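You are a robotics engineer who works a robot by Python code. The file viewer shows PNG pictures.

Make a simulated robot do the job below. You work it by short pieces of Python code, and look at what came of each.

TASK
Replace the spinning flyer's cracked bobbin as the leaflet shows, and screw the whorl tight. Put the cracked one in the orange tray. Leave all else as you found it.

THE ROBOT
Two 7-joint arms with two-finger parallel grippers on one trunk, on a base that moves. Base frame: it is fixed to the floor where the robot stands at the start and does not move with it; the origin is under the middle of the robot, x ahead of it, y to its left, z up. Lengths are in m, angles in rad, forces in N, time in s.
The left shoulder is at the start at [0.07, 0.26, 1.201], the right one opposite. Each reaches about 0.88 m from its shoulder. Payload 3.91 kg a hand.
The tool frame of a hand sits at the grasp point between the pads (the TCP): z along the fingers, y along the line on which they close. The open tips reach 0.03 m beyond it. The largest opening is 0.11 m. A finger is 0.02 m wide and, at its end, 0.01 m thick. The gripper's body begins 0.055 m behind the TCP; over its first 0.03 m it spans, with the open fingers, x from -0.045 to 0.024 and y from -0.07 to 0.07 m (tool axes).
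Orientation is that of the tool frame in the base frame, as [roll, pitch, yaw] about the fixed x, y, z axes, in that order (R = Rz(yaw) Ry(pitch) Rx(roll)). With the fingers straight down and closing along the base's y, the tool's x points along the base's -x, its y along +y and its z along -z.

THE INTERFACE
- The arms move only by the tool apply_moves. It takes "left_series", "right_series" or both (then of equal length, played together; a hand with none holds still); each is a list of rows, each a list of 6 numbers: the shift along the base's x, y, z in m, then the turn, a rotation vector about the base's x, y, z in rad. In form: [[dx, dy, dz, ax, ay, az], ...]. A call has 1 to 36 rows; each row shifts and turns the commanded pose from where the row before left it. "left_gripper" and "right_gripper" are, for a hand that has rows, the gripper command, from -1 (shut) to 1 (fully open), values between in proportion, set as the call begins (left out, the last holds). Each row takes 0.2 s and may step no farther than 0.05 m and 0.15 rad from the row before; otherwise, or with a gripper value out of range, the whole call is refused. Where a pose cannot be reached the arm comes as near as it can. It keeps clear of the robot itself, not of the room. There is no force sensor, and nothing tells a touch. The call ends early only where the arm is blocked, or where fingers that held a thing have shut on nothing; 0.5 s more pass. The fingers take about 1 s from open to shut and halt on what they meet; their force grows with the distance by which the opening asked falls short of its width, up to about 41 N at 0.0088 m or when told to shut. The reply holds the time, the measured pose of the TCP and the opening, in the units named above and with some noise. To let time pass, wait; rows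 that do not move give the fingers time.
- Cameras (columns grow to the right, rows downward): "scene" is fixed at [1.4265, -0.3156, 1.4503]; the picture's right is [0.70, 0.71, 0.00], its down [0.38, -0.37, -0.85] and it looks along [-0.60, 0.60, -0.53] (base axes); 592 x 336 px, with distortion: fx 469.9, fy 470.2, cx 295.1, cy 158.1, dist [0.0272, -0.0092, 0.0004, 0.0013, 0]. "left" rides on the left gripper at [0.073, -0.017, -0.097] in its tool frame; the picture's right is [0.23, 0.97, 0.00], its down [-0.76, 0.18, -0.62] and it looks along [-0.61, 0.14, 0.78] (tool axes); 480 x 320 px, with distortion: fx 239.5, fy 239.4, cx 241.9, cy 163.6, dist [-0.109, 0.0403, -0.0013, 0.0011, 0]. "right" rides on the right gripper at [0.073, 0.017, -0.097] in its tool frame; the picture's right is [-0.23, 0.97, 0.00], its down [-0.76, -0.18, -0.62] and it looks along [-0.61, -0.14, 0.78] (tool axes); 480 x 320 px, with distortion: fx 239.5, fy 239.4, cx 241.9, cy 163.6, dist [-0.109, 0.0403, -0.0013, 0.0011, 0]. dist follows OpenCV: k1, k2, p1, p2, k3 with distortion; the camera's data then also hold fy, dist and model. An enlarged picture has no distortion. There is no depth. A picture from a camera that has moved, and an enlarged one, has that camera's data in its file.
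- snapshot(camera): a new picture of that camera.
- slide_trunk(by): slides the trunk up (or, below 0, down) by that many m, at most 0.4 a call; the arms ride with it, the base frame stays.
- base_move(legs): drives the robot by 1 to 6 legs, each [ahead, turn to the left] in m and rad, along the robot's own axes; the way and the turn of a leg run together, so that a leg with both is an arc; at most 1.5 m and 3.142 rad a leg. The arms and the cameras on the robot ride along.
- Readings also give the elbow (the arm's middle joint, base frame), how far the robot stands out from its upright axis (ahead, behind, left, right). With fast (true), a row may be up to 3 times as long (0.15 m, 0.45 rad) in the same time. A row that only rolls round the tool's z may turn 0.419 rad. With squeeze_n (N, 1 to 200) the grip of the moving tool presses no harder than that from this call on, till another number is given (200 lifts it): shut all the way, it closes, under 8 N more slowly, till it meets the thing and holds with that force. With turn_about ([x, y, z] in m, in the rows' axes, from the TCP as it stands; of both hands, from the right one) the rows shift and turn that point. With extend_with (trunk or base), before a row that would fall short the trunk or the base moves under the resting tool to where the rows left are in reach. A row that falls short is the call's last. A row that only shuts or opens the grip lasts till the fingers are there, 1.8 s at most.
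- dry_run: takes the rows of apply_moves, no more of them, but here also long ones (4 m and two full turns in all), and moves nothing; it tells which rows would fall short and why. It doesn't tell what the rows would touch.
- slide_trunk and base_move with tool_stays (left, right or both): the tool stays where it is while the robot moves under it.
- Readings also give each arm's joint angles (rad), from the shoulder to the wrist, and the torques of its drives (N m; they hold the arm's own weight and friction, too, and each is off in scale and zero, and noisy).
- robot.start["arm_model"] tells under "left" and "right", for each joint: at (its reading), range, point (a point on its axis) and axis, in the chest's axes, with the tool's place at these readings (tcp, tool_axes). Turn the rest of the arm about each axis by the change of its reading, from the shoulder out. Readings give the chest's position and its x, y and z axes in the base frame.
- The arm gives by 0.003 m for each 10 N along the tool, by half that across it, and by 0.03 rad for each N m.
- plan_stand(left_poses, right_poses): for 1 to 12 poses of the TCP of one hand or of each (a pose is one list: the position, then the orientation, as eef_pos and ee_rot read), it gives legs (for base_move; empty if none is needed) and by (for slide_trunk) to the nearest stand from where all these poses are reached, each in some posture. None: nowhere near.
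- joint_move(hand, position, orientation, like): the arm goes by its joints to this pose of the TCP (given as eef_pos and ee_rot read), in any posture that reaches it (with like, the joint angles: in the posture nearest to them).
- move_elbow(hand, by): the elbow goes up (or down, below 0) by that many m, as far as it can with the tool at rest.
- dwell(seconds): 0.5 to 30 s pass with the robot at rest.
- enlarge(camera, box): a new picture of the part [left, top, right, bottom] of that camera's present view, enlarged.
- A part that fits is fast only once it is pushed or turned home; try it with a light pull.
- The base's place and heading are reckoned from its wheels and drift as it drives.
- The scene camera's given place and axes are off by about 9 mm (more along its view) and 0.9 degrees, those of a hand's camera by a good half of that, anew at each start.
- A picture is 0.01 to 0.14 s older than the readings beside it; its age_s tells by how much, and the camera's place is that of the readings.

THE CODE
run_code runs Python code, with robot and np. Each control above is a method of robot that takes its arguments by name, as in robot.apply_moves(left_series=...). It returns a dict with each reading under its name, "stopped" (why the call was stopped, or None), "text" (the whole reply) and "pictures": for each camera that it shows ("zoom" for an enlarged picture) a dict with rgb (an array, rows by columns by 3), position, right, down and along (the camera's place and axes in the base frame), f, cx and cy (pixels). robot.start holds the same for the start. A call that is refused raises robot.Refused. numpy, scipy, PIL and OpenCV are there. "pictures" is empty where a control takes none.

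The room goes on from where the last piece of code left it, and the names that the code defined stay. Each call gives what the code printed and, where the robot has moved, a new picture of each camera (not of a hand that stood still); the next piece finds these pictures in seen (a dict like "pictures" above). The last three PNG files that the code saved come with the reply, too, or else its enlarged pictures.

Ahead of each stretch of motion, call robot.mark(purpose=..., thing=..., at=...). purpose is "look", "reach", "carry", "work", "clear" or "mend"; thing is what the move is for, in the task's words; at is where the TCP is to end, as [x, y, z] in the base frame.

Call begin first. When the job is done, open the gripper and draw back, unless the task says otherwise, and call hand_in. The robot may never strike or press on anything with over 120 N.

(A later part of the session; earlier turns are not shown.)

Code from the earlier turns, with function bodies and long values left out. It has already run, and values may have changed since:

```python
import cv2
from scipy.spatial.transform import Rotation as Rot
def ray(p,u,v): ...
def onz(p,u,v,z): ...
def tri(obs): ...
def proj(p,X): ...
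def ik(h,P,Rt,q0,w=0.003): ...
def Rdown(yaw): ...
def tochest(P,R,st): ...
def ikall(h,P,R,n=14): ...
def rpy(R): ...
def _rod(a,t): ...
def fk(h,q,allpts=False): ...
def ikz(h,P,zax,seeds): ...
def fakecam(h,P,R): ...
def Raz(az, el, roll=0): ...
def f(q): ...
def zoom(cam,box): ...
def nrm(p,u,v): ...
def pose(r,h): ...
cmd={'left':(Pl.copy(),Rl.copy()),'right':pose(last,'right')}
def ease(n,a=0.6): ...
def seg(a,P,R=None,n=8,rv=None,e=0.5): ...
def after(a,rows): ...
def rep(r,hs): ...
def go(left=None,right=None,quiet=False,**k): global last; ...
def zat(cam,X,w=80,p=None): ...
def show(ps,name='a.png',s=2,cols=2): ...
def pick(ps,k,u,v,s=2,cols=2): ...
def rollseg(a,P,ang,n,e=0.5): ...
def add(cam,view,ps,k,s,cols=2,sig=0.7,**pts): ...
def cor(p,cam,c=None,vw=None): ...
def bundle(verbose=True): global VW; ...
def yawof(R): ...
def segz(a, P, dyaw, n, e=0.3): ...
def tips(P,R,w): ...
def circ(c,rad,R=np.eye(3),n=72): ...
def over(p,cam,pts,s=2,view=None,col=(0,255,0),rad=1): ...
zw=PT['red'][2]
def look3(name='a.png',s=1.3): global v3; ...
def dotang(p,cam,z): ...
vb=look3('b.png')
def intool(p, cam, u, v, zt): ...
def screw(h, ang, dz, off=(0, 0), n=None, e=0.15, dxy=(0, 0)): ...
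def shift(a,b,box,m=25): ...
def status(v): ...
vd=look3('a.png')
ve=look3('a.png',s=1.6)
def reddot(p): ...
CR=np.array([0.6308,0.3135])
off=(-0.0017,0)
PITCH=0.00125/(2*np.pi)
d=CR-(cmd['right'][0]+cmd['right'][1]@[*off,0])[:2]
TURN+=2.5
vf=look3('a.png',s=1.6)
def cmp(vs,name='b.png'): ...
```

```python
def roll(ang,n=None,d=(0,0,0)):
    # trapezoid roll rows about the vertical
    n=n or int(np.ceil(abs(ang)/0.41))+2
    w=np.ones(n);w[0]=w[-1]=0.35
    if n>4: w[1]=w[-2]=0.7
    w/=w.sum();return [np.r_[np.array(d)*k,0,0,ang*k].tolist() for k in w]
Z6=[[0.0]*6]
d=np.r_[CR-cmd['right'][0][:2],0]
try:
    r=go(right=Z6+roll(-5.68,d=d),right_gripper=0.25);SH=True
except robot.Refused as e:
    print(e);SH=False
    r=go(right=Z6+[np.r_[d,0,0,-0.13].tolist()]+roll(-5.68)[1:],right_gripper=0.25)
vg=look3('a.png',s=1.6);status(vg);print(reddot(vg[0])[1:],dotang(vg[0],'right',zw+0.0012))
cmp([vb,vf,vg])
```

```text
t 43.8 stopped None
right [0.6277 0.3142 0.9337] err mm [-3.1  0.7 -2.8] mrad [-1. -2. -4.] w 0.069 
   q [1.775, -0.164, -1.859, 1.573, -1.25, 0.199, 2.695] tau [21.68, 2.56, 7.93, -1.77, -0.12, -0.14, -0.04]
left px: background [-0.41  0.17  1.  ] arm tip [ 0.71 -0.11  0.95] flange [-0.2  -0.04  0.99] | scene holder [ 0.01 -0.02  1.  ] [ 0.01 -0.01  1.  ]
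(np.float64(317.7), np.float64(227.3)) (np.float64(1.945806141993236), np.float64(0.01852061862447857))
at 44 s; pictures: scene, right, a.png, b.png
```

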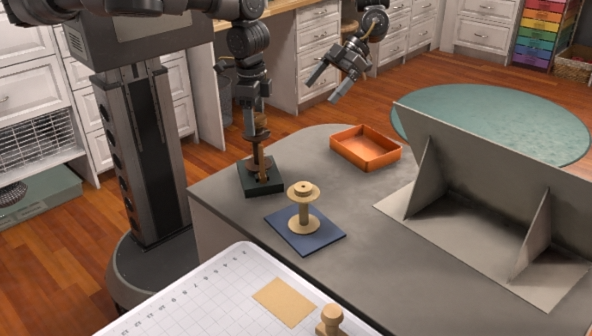

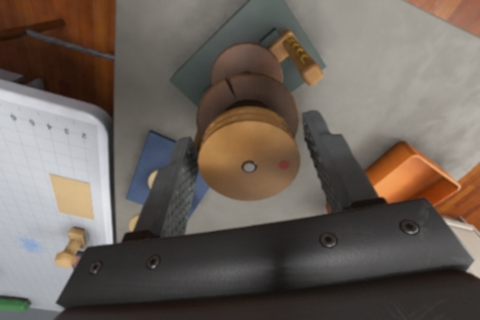

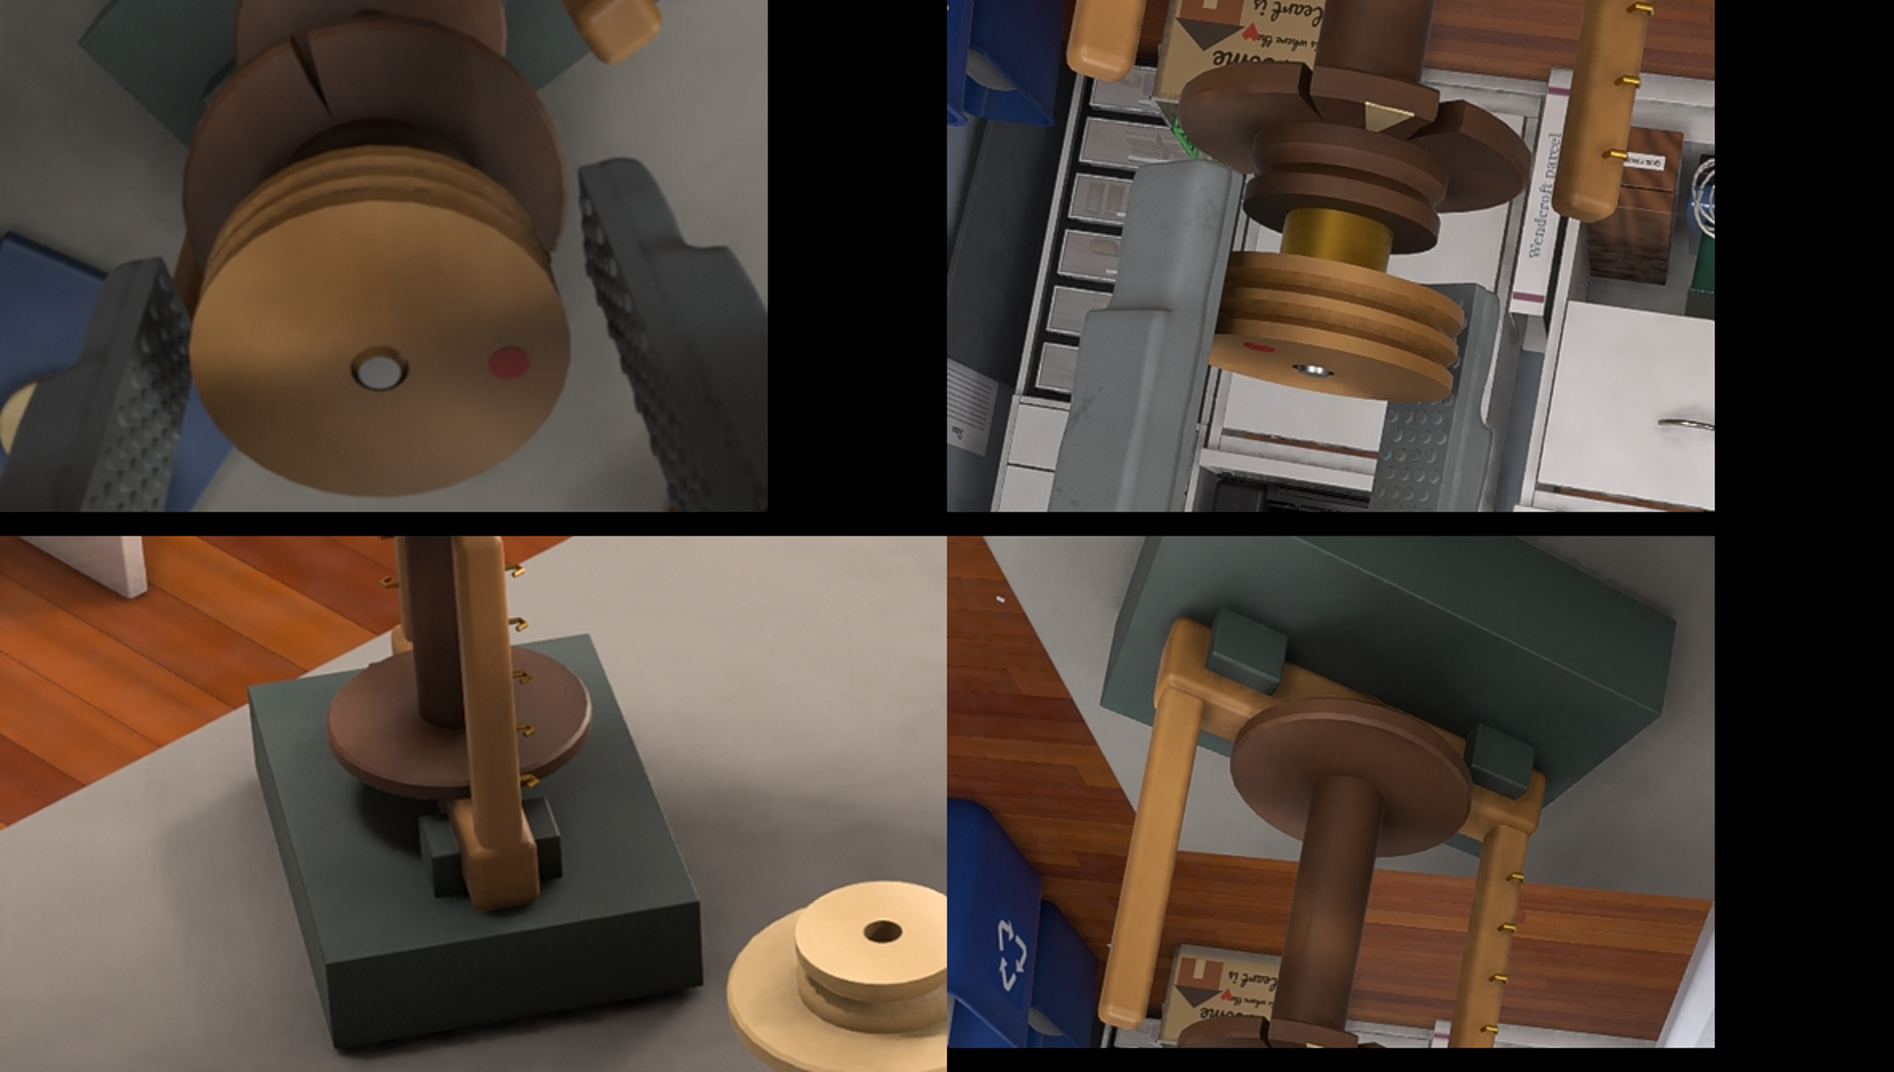

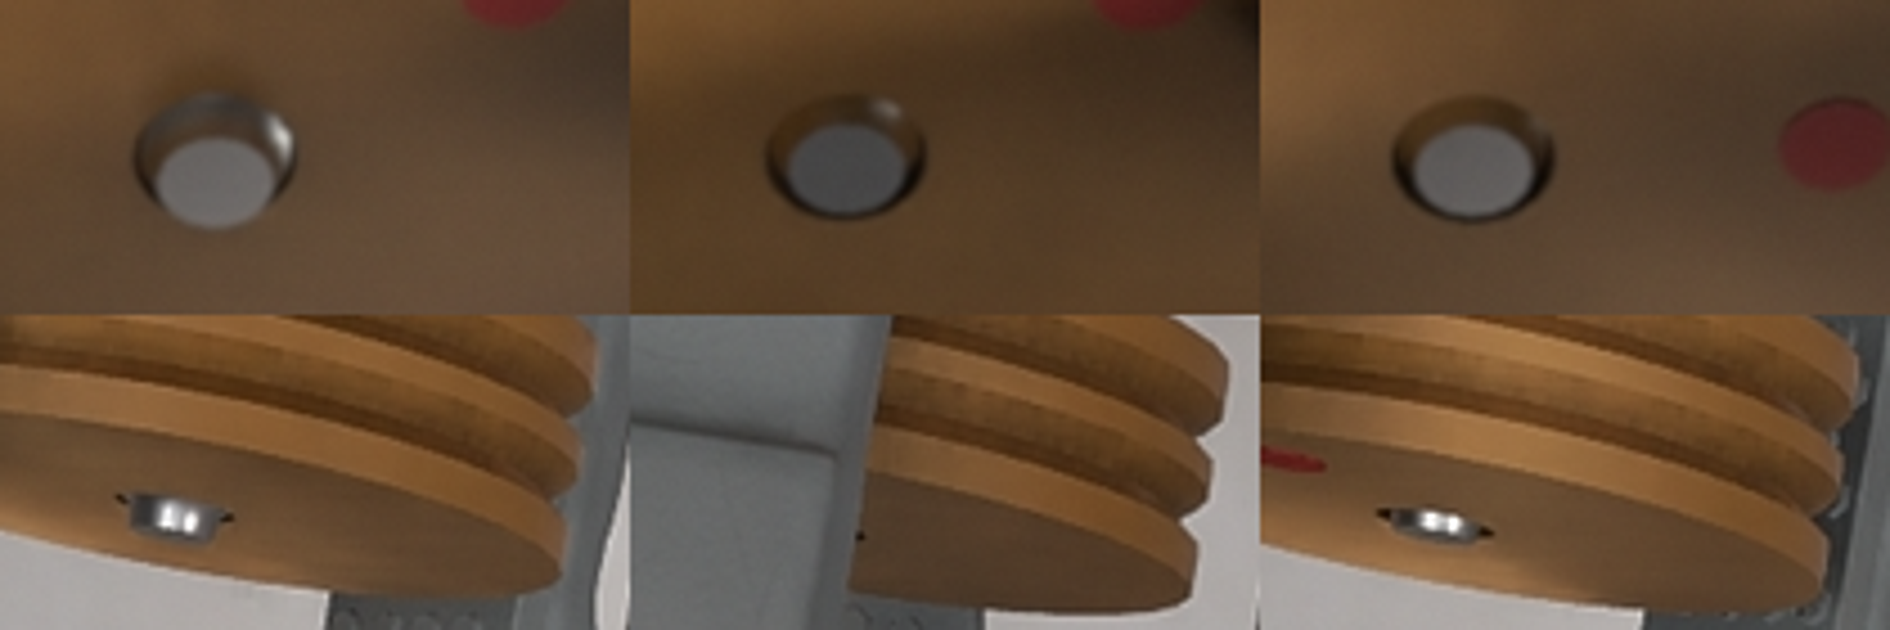

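```python
def screw2(h,ang,dz,off=(0,0),dxy=(0,0),step=0.36):
    n=int(np.ceil(abs(ang)/step))+2;w=np.array(roll(1.0,n))[:,5];ts=np.r_[0,np.cumsum(w)]
    P0,R0_=cmd[h];o=R0_@[off[0],off[1],0];rows=[];Pp=P0
    for i in range(1,n+1):
        Pn=P0+o-Rot.from_euler('z',ang*ts[i]).apply(o)+np.array([*dxy,dz])*ts[i]
        rows.append(np.r_[Pn-Pp,0,0,ang*(ts[i]-ts[i-1])].tolist());Pp=Pn
    return rows
r=go(right=Z6,right_gripper=-1)
vh0=look3('c.png');print(reddot(vh0[0])[1:])
try: r=go(right=screw2('right',5.68,0.0016,off=(-0.0005,0)))
except robot.Refused as e:
    print(e);r=go(right=screw2('right',5.68,0.0016))
TURN+=5.68
vh=look3('a.png',s=1.6);status(vh);print(reddot(vh[0])[1:])
cmp([vb,vh0,vh])
```

```text
t 45.0 stopped None
right [0.6278 0.314  0.9335] err mm [-3.   0.5 -3. ] mrad [ 1. -2. -6.] w 0.0546 
   q [1.773, -0.161, -1.857, 1.574, -1.25, 0.197, 2.695] tau [21.48, 1.5, 7.68, -2.2, -0.13, -0.02, -0.11]
(nan, nan)
t 49.7 stopped None
right [0.6285 0.3133 0.9366] err mm [-2.2 -0.5 -1.5] mrad [-2. -1. -4.] w 0.0544 
   q [2.005, -0.262, -2.19, 1.639, -0.812, 0.372, -2.812] tau [22.59, 4.46, 6.39, -3.84, -0.12, 0.0, -0.09]
left px: background [-0.11  0.04  1.  ] arm tip [-0.8   2.13  0.91] flange [-2.    2.93  0.95] | scene holder [-0.03  0.08  0.99] [0.03 0.03 1.  ]
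(nan, nan)
at 50 s; pictures: scene, right, c.png, a.png, b.png
```

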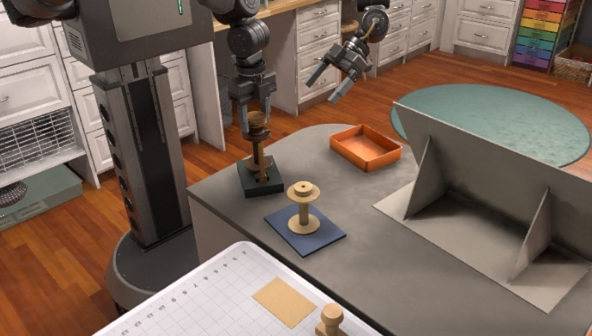

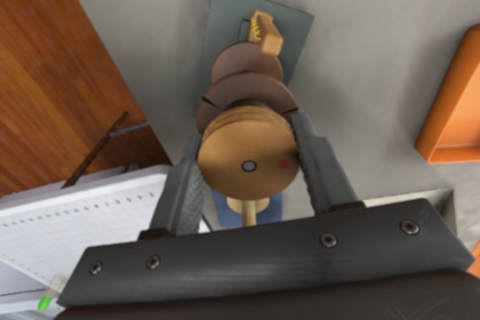

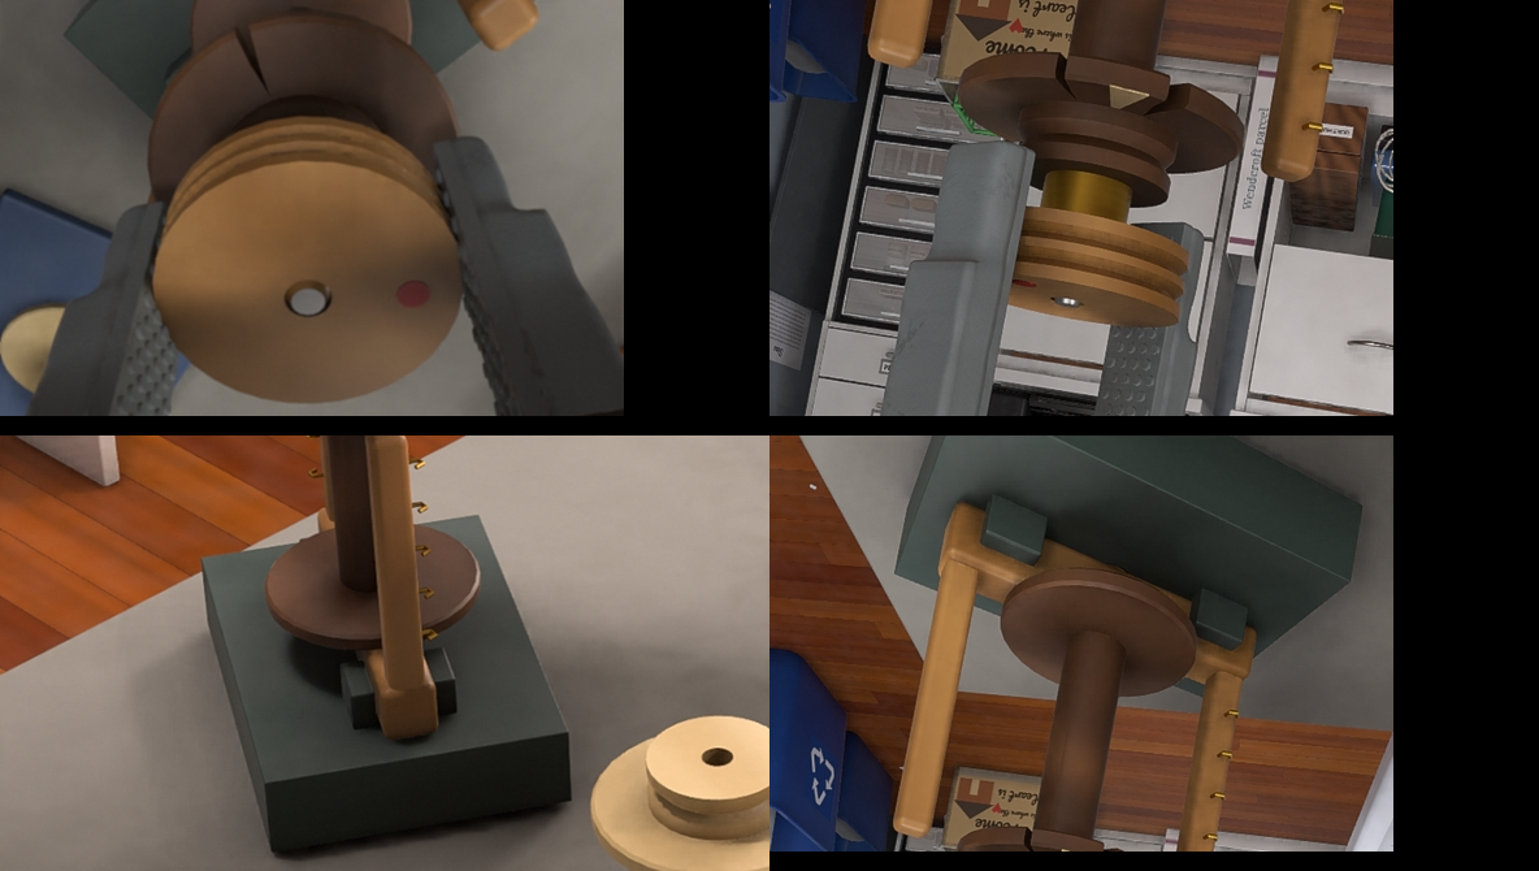

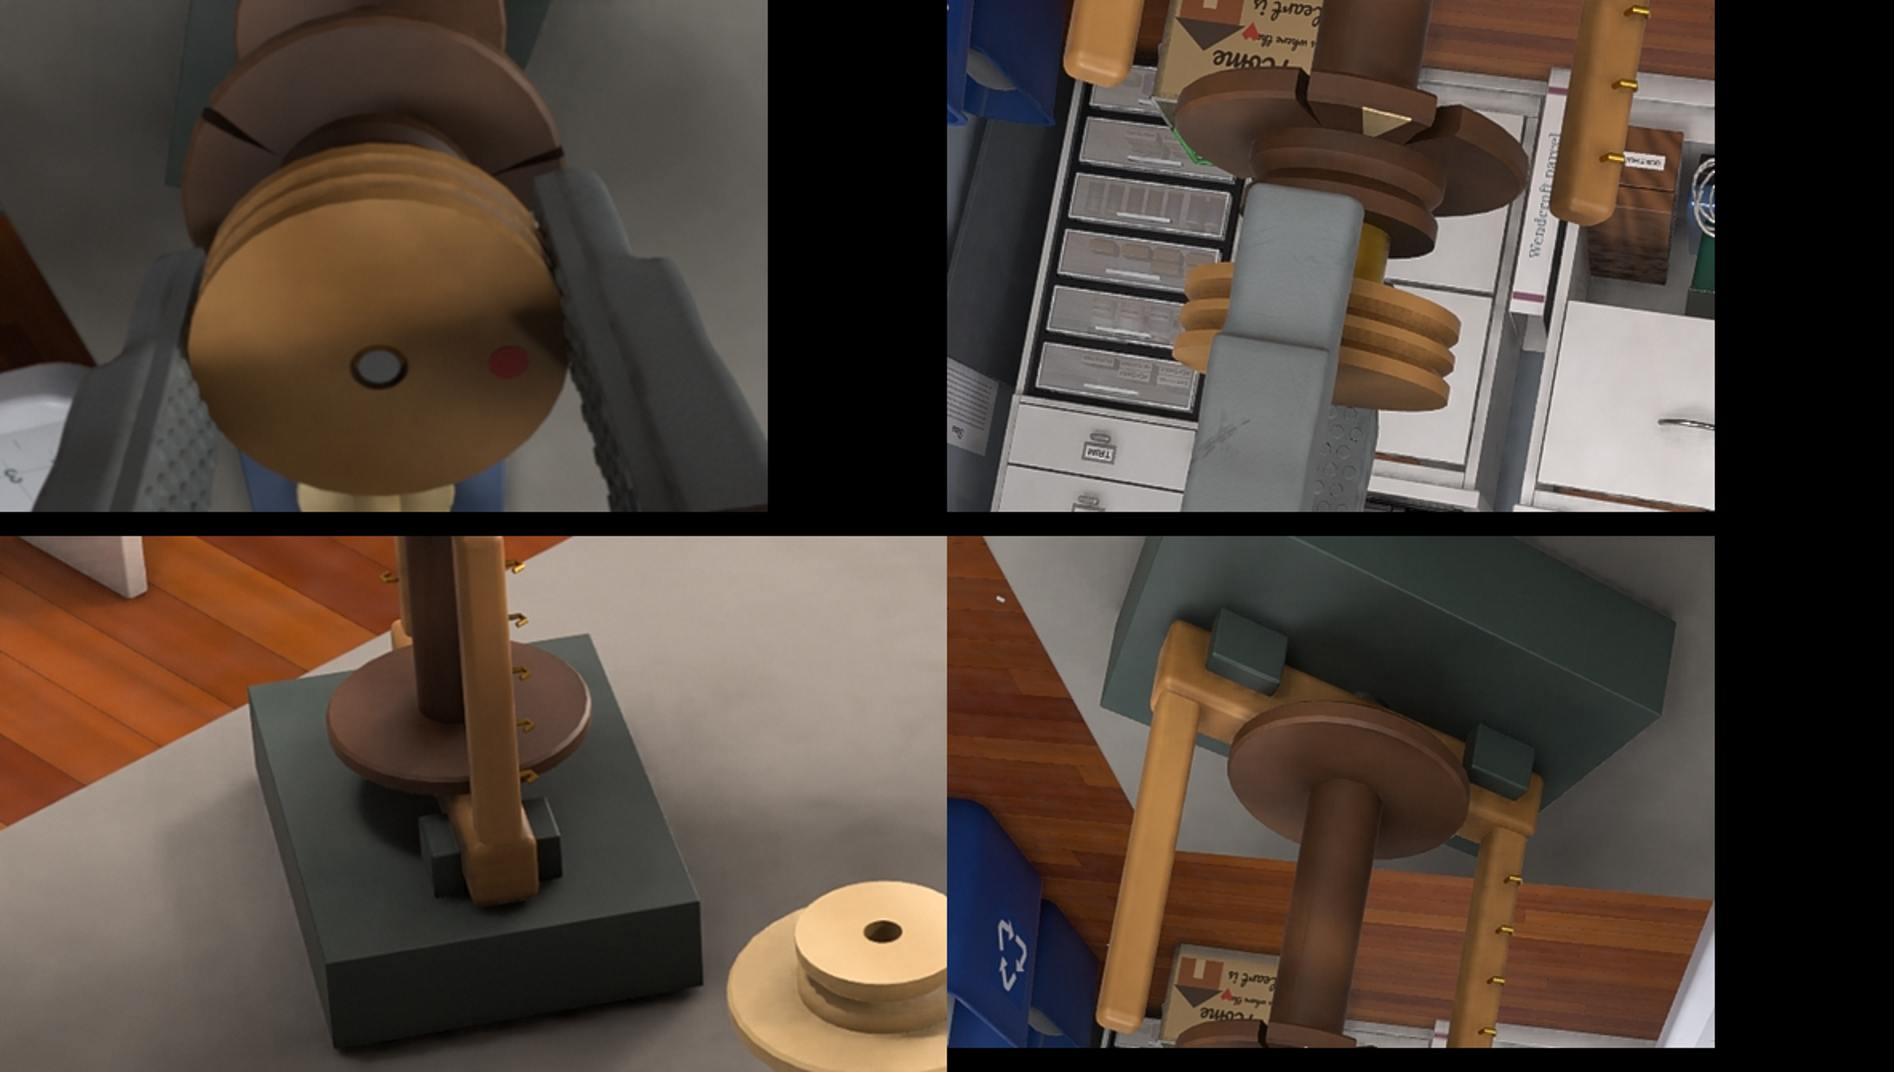

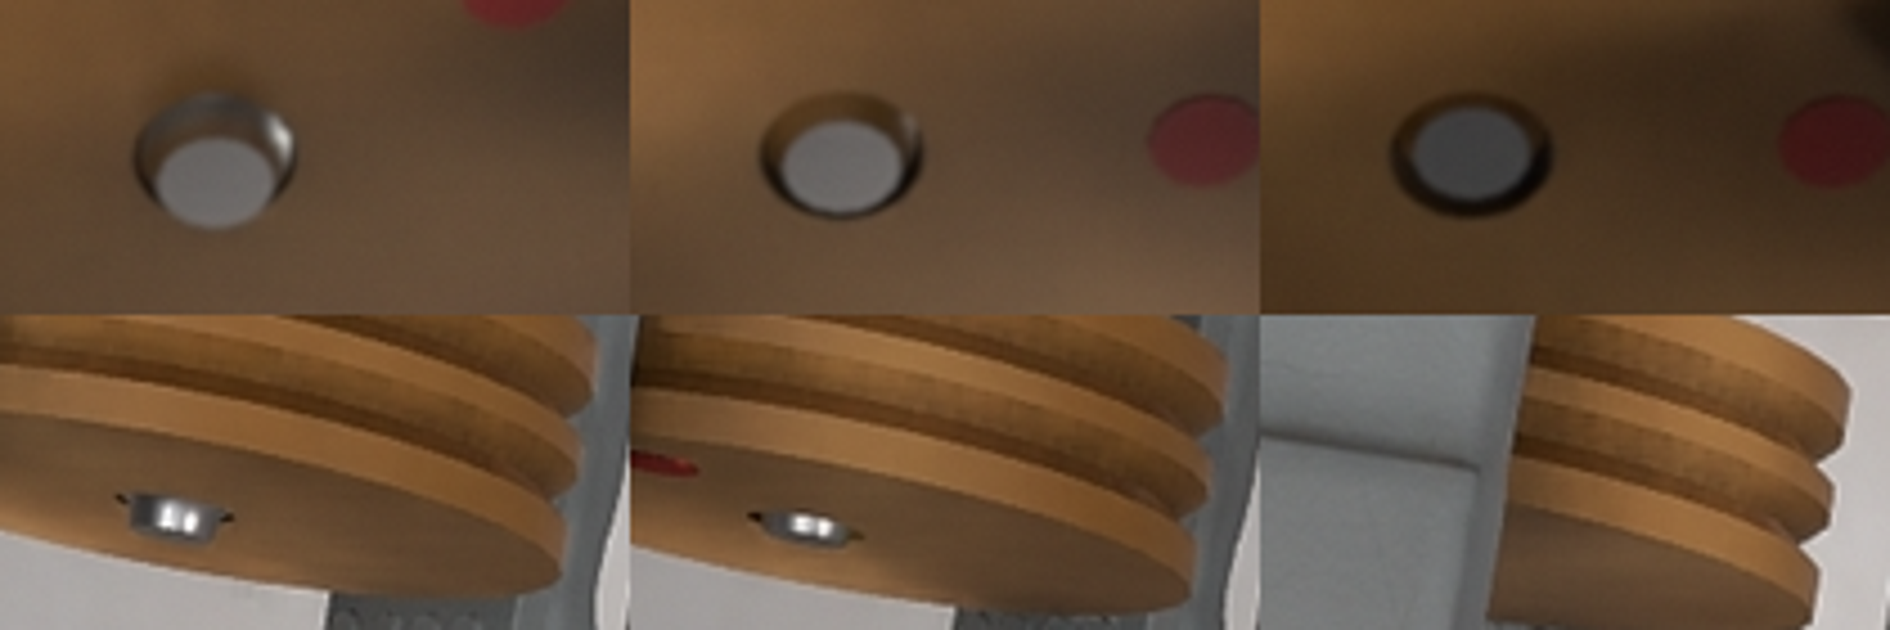

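```python
def unstroke(dz=0.0016,dxy=(0,0),dz0=0):
    global TURN
    r=go(right=Z6+roll(-5.68,d=np.r_[CR+dxy-cmd['right'][0][:2],dz0]),right_gripper=0.25)
    assert not r['stopped']
    v0=look3('a.png');status(v0)
    r=go(right=Z6,right_gripper=-1,quiet=True);assert not r['stopped'] and r['right_grip_width']>0.05
    r=go(right=screw2('right',5.68,dz,off=(-0.0003,0)));TURN+=5.68
    v=look3('a.png',s=1.3);status(v);cmp([vb,v0,v]);print('turns',TURN/2/np.pi)
    return v0,v
vi0,vi=unstroke(dxy=np.array([0.0003,0.0001]))
```

```text
t 54.1 stopped None
right [0.6283 0.3129 0.9365] err mm [-2.8 -0.7 -1.6] mrad [ 1.  1. -1.] w 0.0695 
   q [1.785, -0.168, -1.869, 1.573, -1.236, 0.209, 2.697] tau [21.74, 2.27, 7.79, -1.92, 0.02, -0.05, -0.1]
left px: background [-0.03  0.02  1.  ] arm tip [-0.6  -0.09  0.95] flange [-1.39 -0.03  0.99] | scene holder [-0.02 -0.01  1.  ] [0.03 0.01 1.  ]
t 59.7 stopped None
right [0.629  0.3136 0.9383] err mm [-2.1 -0.2 -1.4] mrad [-6.  3. -4.] w 0.0537 
   q [1.998, -0.257, -2.169, 1.63, -0.845, 0.379, -2.827] tau [21.36, 4.03, 5.79, -3.26, 0.19, -0.08, -0.07]
left px: background [ 0.21 -0.06  1.  ] arm tip [ 1.52 -0.67  0.87] flange [ 0.69 -1.02  0.97] | scene holder [0.02 0.06 0.99] [0.03 0.01 1.  ]
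turns 2.7072255819931392
at 60 s; pictures: scene, a.png, b.png
```

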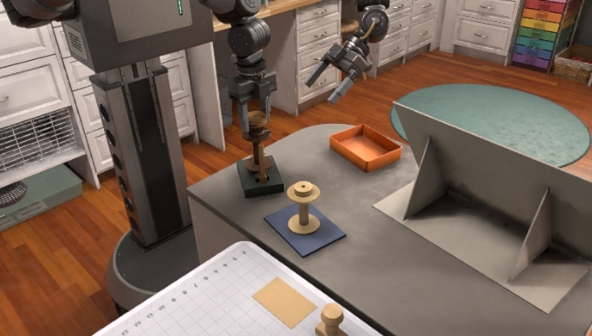

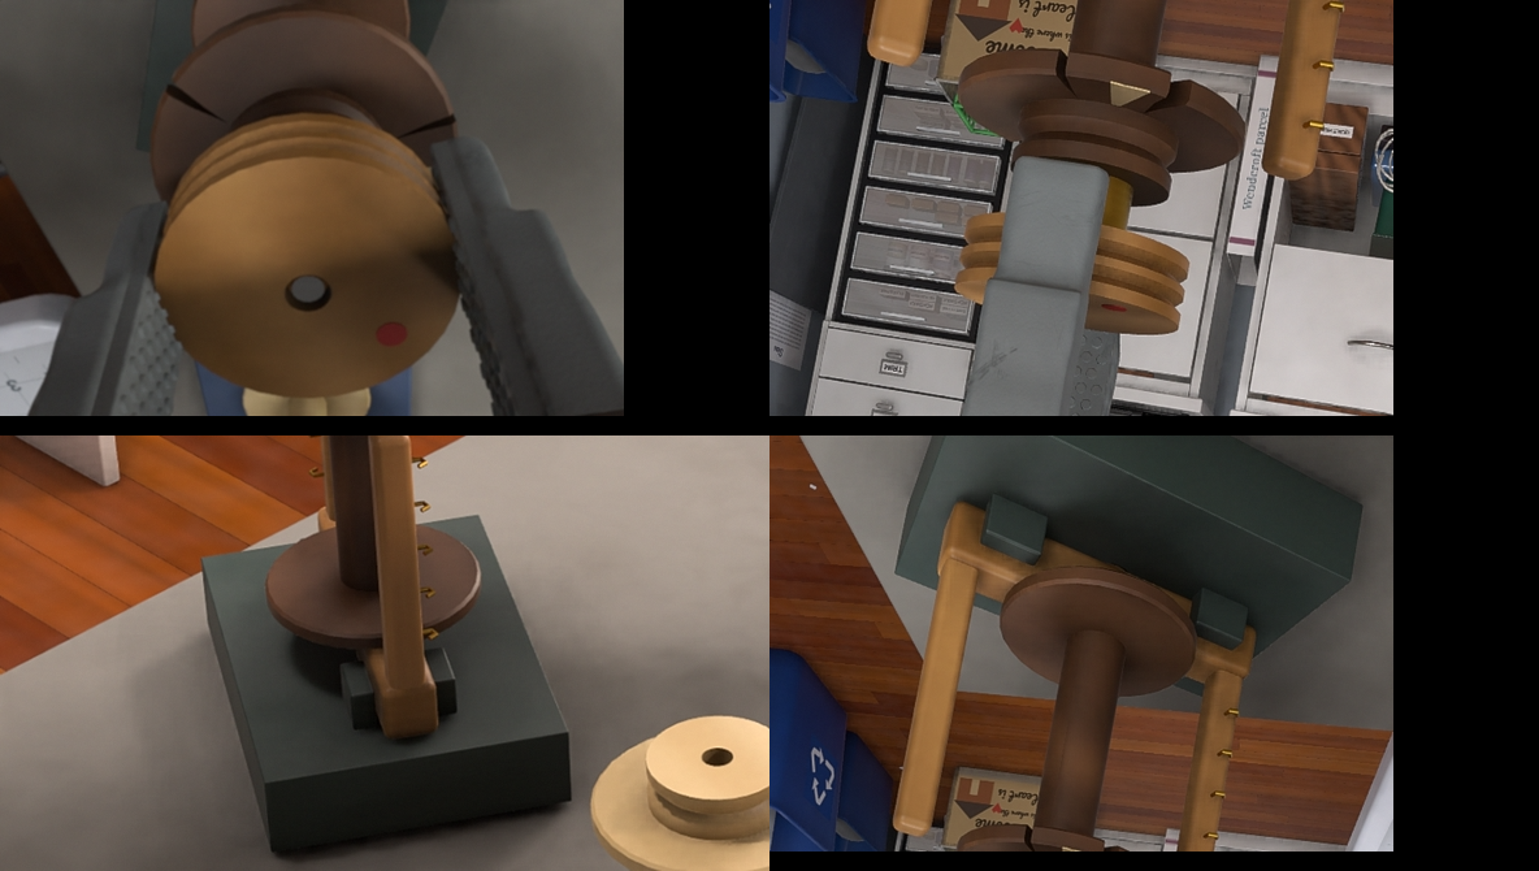

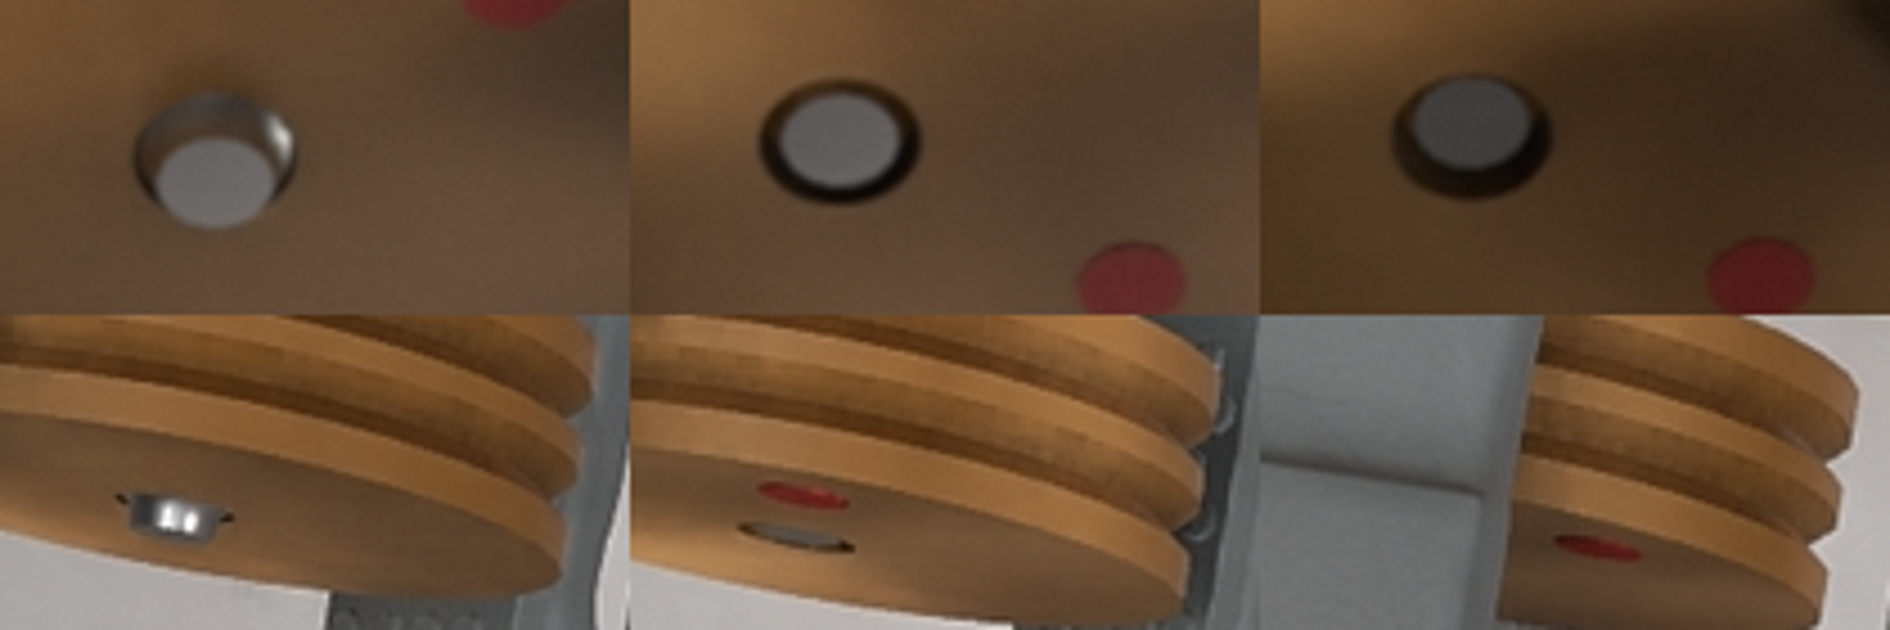

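```python
print(cmd['right'][0],yawof(cmd['right'][1]))
cmd_thread=(cmd['right'][0].copy(),cmd['right'][1].copy())
r=go(right=seg(cmd['right'],cmd['right'][0]+[0,0,0.003],n=2))
vj=look3('a.png');status(vj);cmp([vb,vi,vj])
```

```text
[0.6311 0.3138 0.9397] -0.02000000000000116
t 60.1 stopped None
right [0.6288 0.3132 0.9384] err mm [-2.3 -0.6 -4.3] mrad [-3.  1. -4.] w 0.0537 
   q [2.0, -0.253, -2.168, 1.635, -0.841, 0.372, -2.824] tau [23.07, 5.5, 7.19, -3.76, 0.08, -0.33, -0.04]
left px: background [-0.4   0.19  1.  ] arm tip [0.21 0.69 0.95] flange [-0.09  0.71  0.97] | scene holder [0.01 0.05 0.99] [0.03 0.02 1.  ]
at 60 s; pictures: scene, a.png, b.png
```

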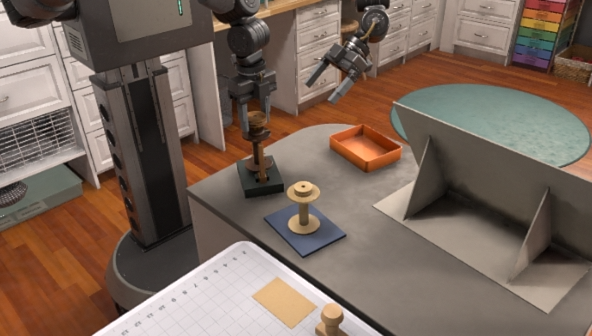

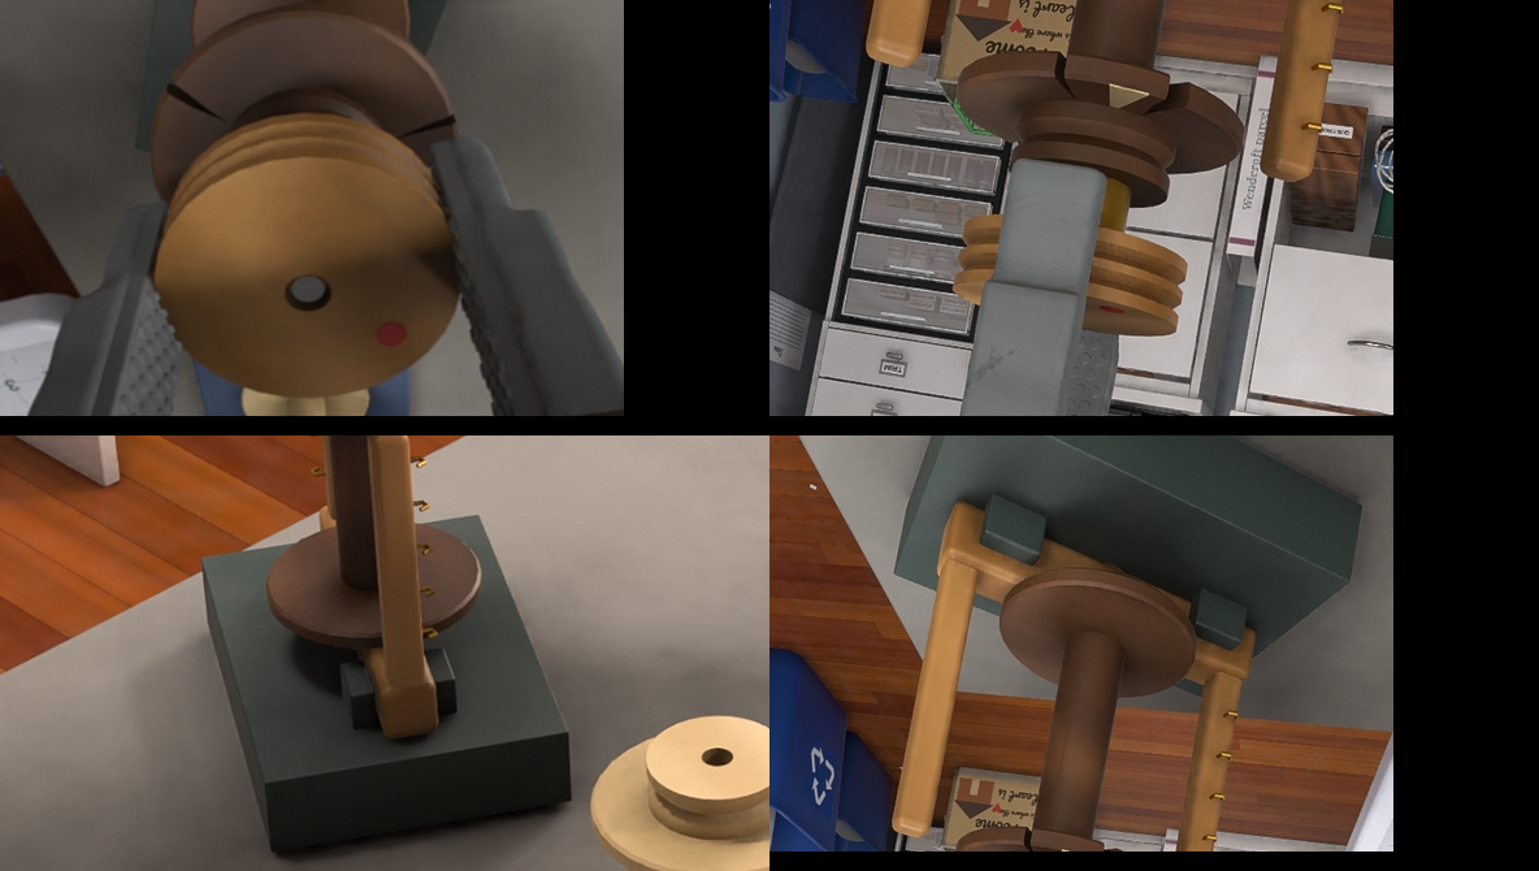

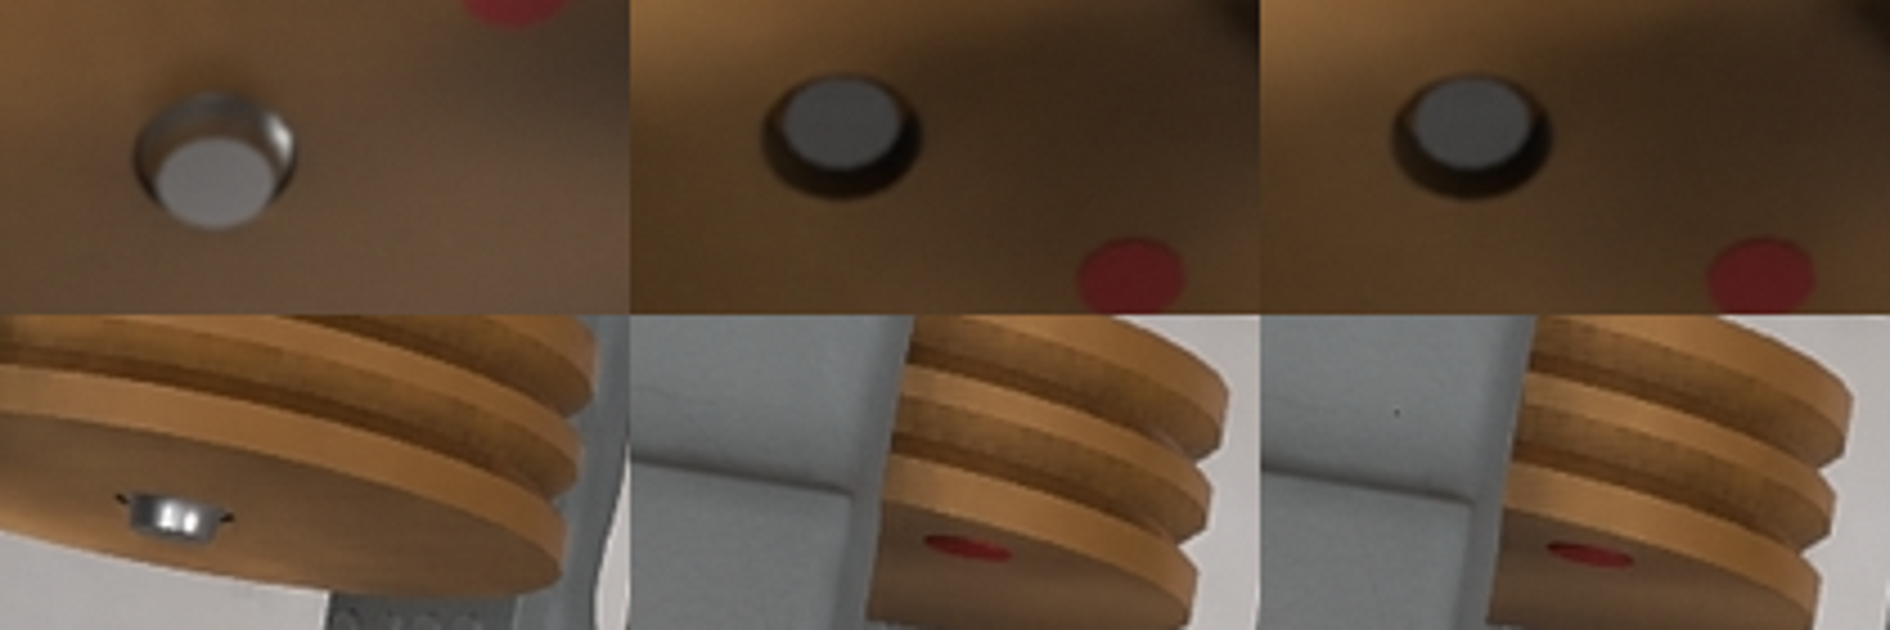

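```python
vj=look3('a.png');status(vj)
vk0,vk=unstroke(dz=0.003,dxy=np.array([0.0003,0.0001]),dz0=-0.0033)
```

```text
left px: background [-0.35  0.17  1.  ] arm tip [0.   1.51 0.91] flange [0.16 1.58 0.95] | scene holder [0.01 0.06 1.  ] [0.03 0.01 1.  ]
t 64.3 stopped None
right [0.6294 0.3138 0.9376] err mm [-1.7  0.2 -1.8] mrad [-2. -0. -2.] w 0.0685 
   q [1.78, -0.166, -1.861, 1.569, -1.246, 0.206, 2.695] tau [21.7, 1.61, 7.74, -2.01, -0.11, 0.03, -0.05]
left px: background [-0.44  0.2   1.  ] arm tip [0.55 0.57 0.91] flange [0.9  0.64 0.97] | scene holder [-0.01  0.    1.  ] [ 0.01 -0.01  1.  ]
t 69.3 stopped None
right [0.6297 0.3136 0.9389] err mm [-1.4 -0.2 -3.5] mrad [-2. -2. -3.] w 0.0545 
   q [2.018, -0.26, -2.192, 1.644, -0.805, 0.379, -2.808] tau [22.32, 4.54, 6.18, -3.4, -0.02, -0.04, -0.09]
left px: background [ 0.08 -0.02  1.  ] arm tip [2.   0.99 0.88] flange [1.43 1.69 0.95] | scene holder [0.01 0.07 0.99] [0.03 0.02 1.  ]
turns 3.611225658755105
at 69 s; pictures: scene, a.png, b.png
```

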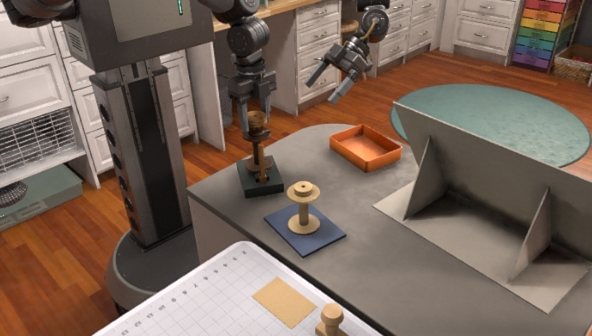

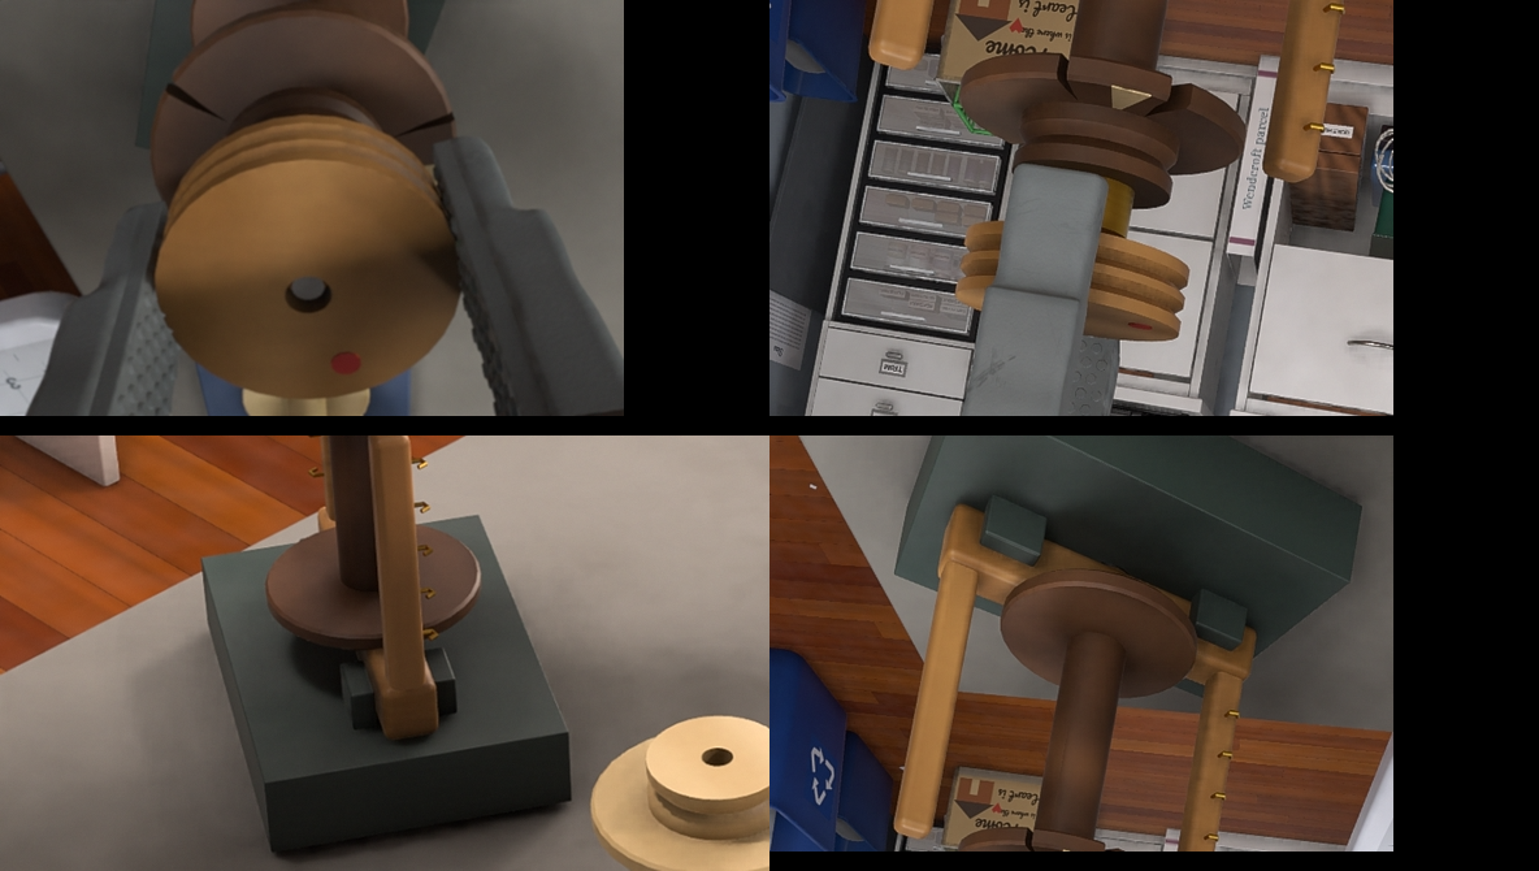

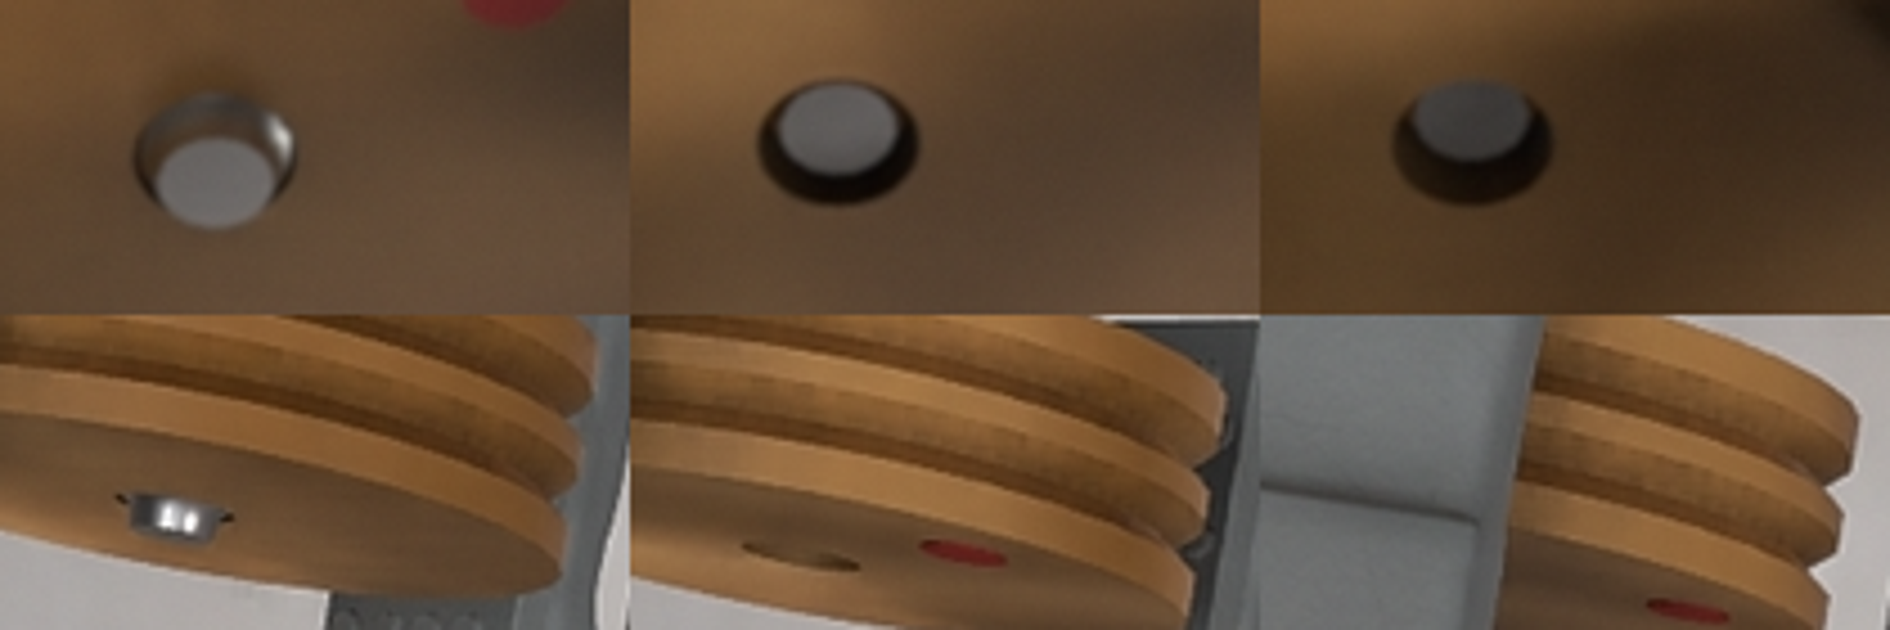

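```python
def rise(a,b):
    # whorl against flange in the side picture, mm
    w=shift(a[1],b[1],(300,195,330,270));f=shift(a[1],b[1],(215,40,325,95));return (w[1]-f[1])/3.05,w,f
print(rise(vh,vi),rise(vi,vk))
vl0,vl=unstroke(dz=0.003,dxy=np.array([0.0001,0.0001]),dz0=-0.00185)
print(rise(vk,vl))
```

```text
(np.float64(1.340983606557377), array([1.02, 0.09, 0.95]), array([ 2.74, -4.  ,  0.95])) (np.float64(0.7704918032786885), array([-0.26,  5.3 ,  0.95]), array([0.79, 2.95, 0.96]))
t 73.4 stopped None
right [0.6285 0.314  0.9407] err mm [-2.4  0.4  0.2] mrad [-2. -2. -7.] w 0.0683 
   q [1.778, -0.168, -1.848, 1.567, -1.262, 0.204, 2.698] tau [21.99, 2.57, 8.1, -1.73, -0.04, -0.13, -0.09]
left px: background [ 0.31 -0.1   1.  ] arm tip [1.82 0.12 0.9 ] flange [1.09 0.42 0.96] | scene holder [-0.01 -0.    1.  ] [0.03 0.01 1.  ]
t 78.5 stopped None
right [0.6297 0.3139 0.9429] err mm [-1.2  0.1 -0.6] mrad [1. 1. 2.] w 0.0547 
   q [2.023, -0.26, -2.19, 1.642, -0.803, 0.386, -2.813] tau [21.46, 4.44, 6.0, -3.68, 0.03, 0.01, -0.04]
left px: background [ 0.08 -0.01  1.  ] arm tip [-0.02  0.04  0.99] flange [-0.53  0.07  0.98] | scene holder [-0.04  0.09  0.99] [0.04 0.02 1.  ]
turns 4.51522573551707
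(np.float64(2.819672131147541), array([-5.47,  7.01,  0.95]), array([-1.98, -1.59,  0.95]))
at 79 s; pictures: scene, a.png, b.png
```

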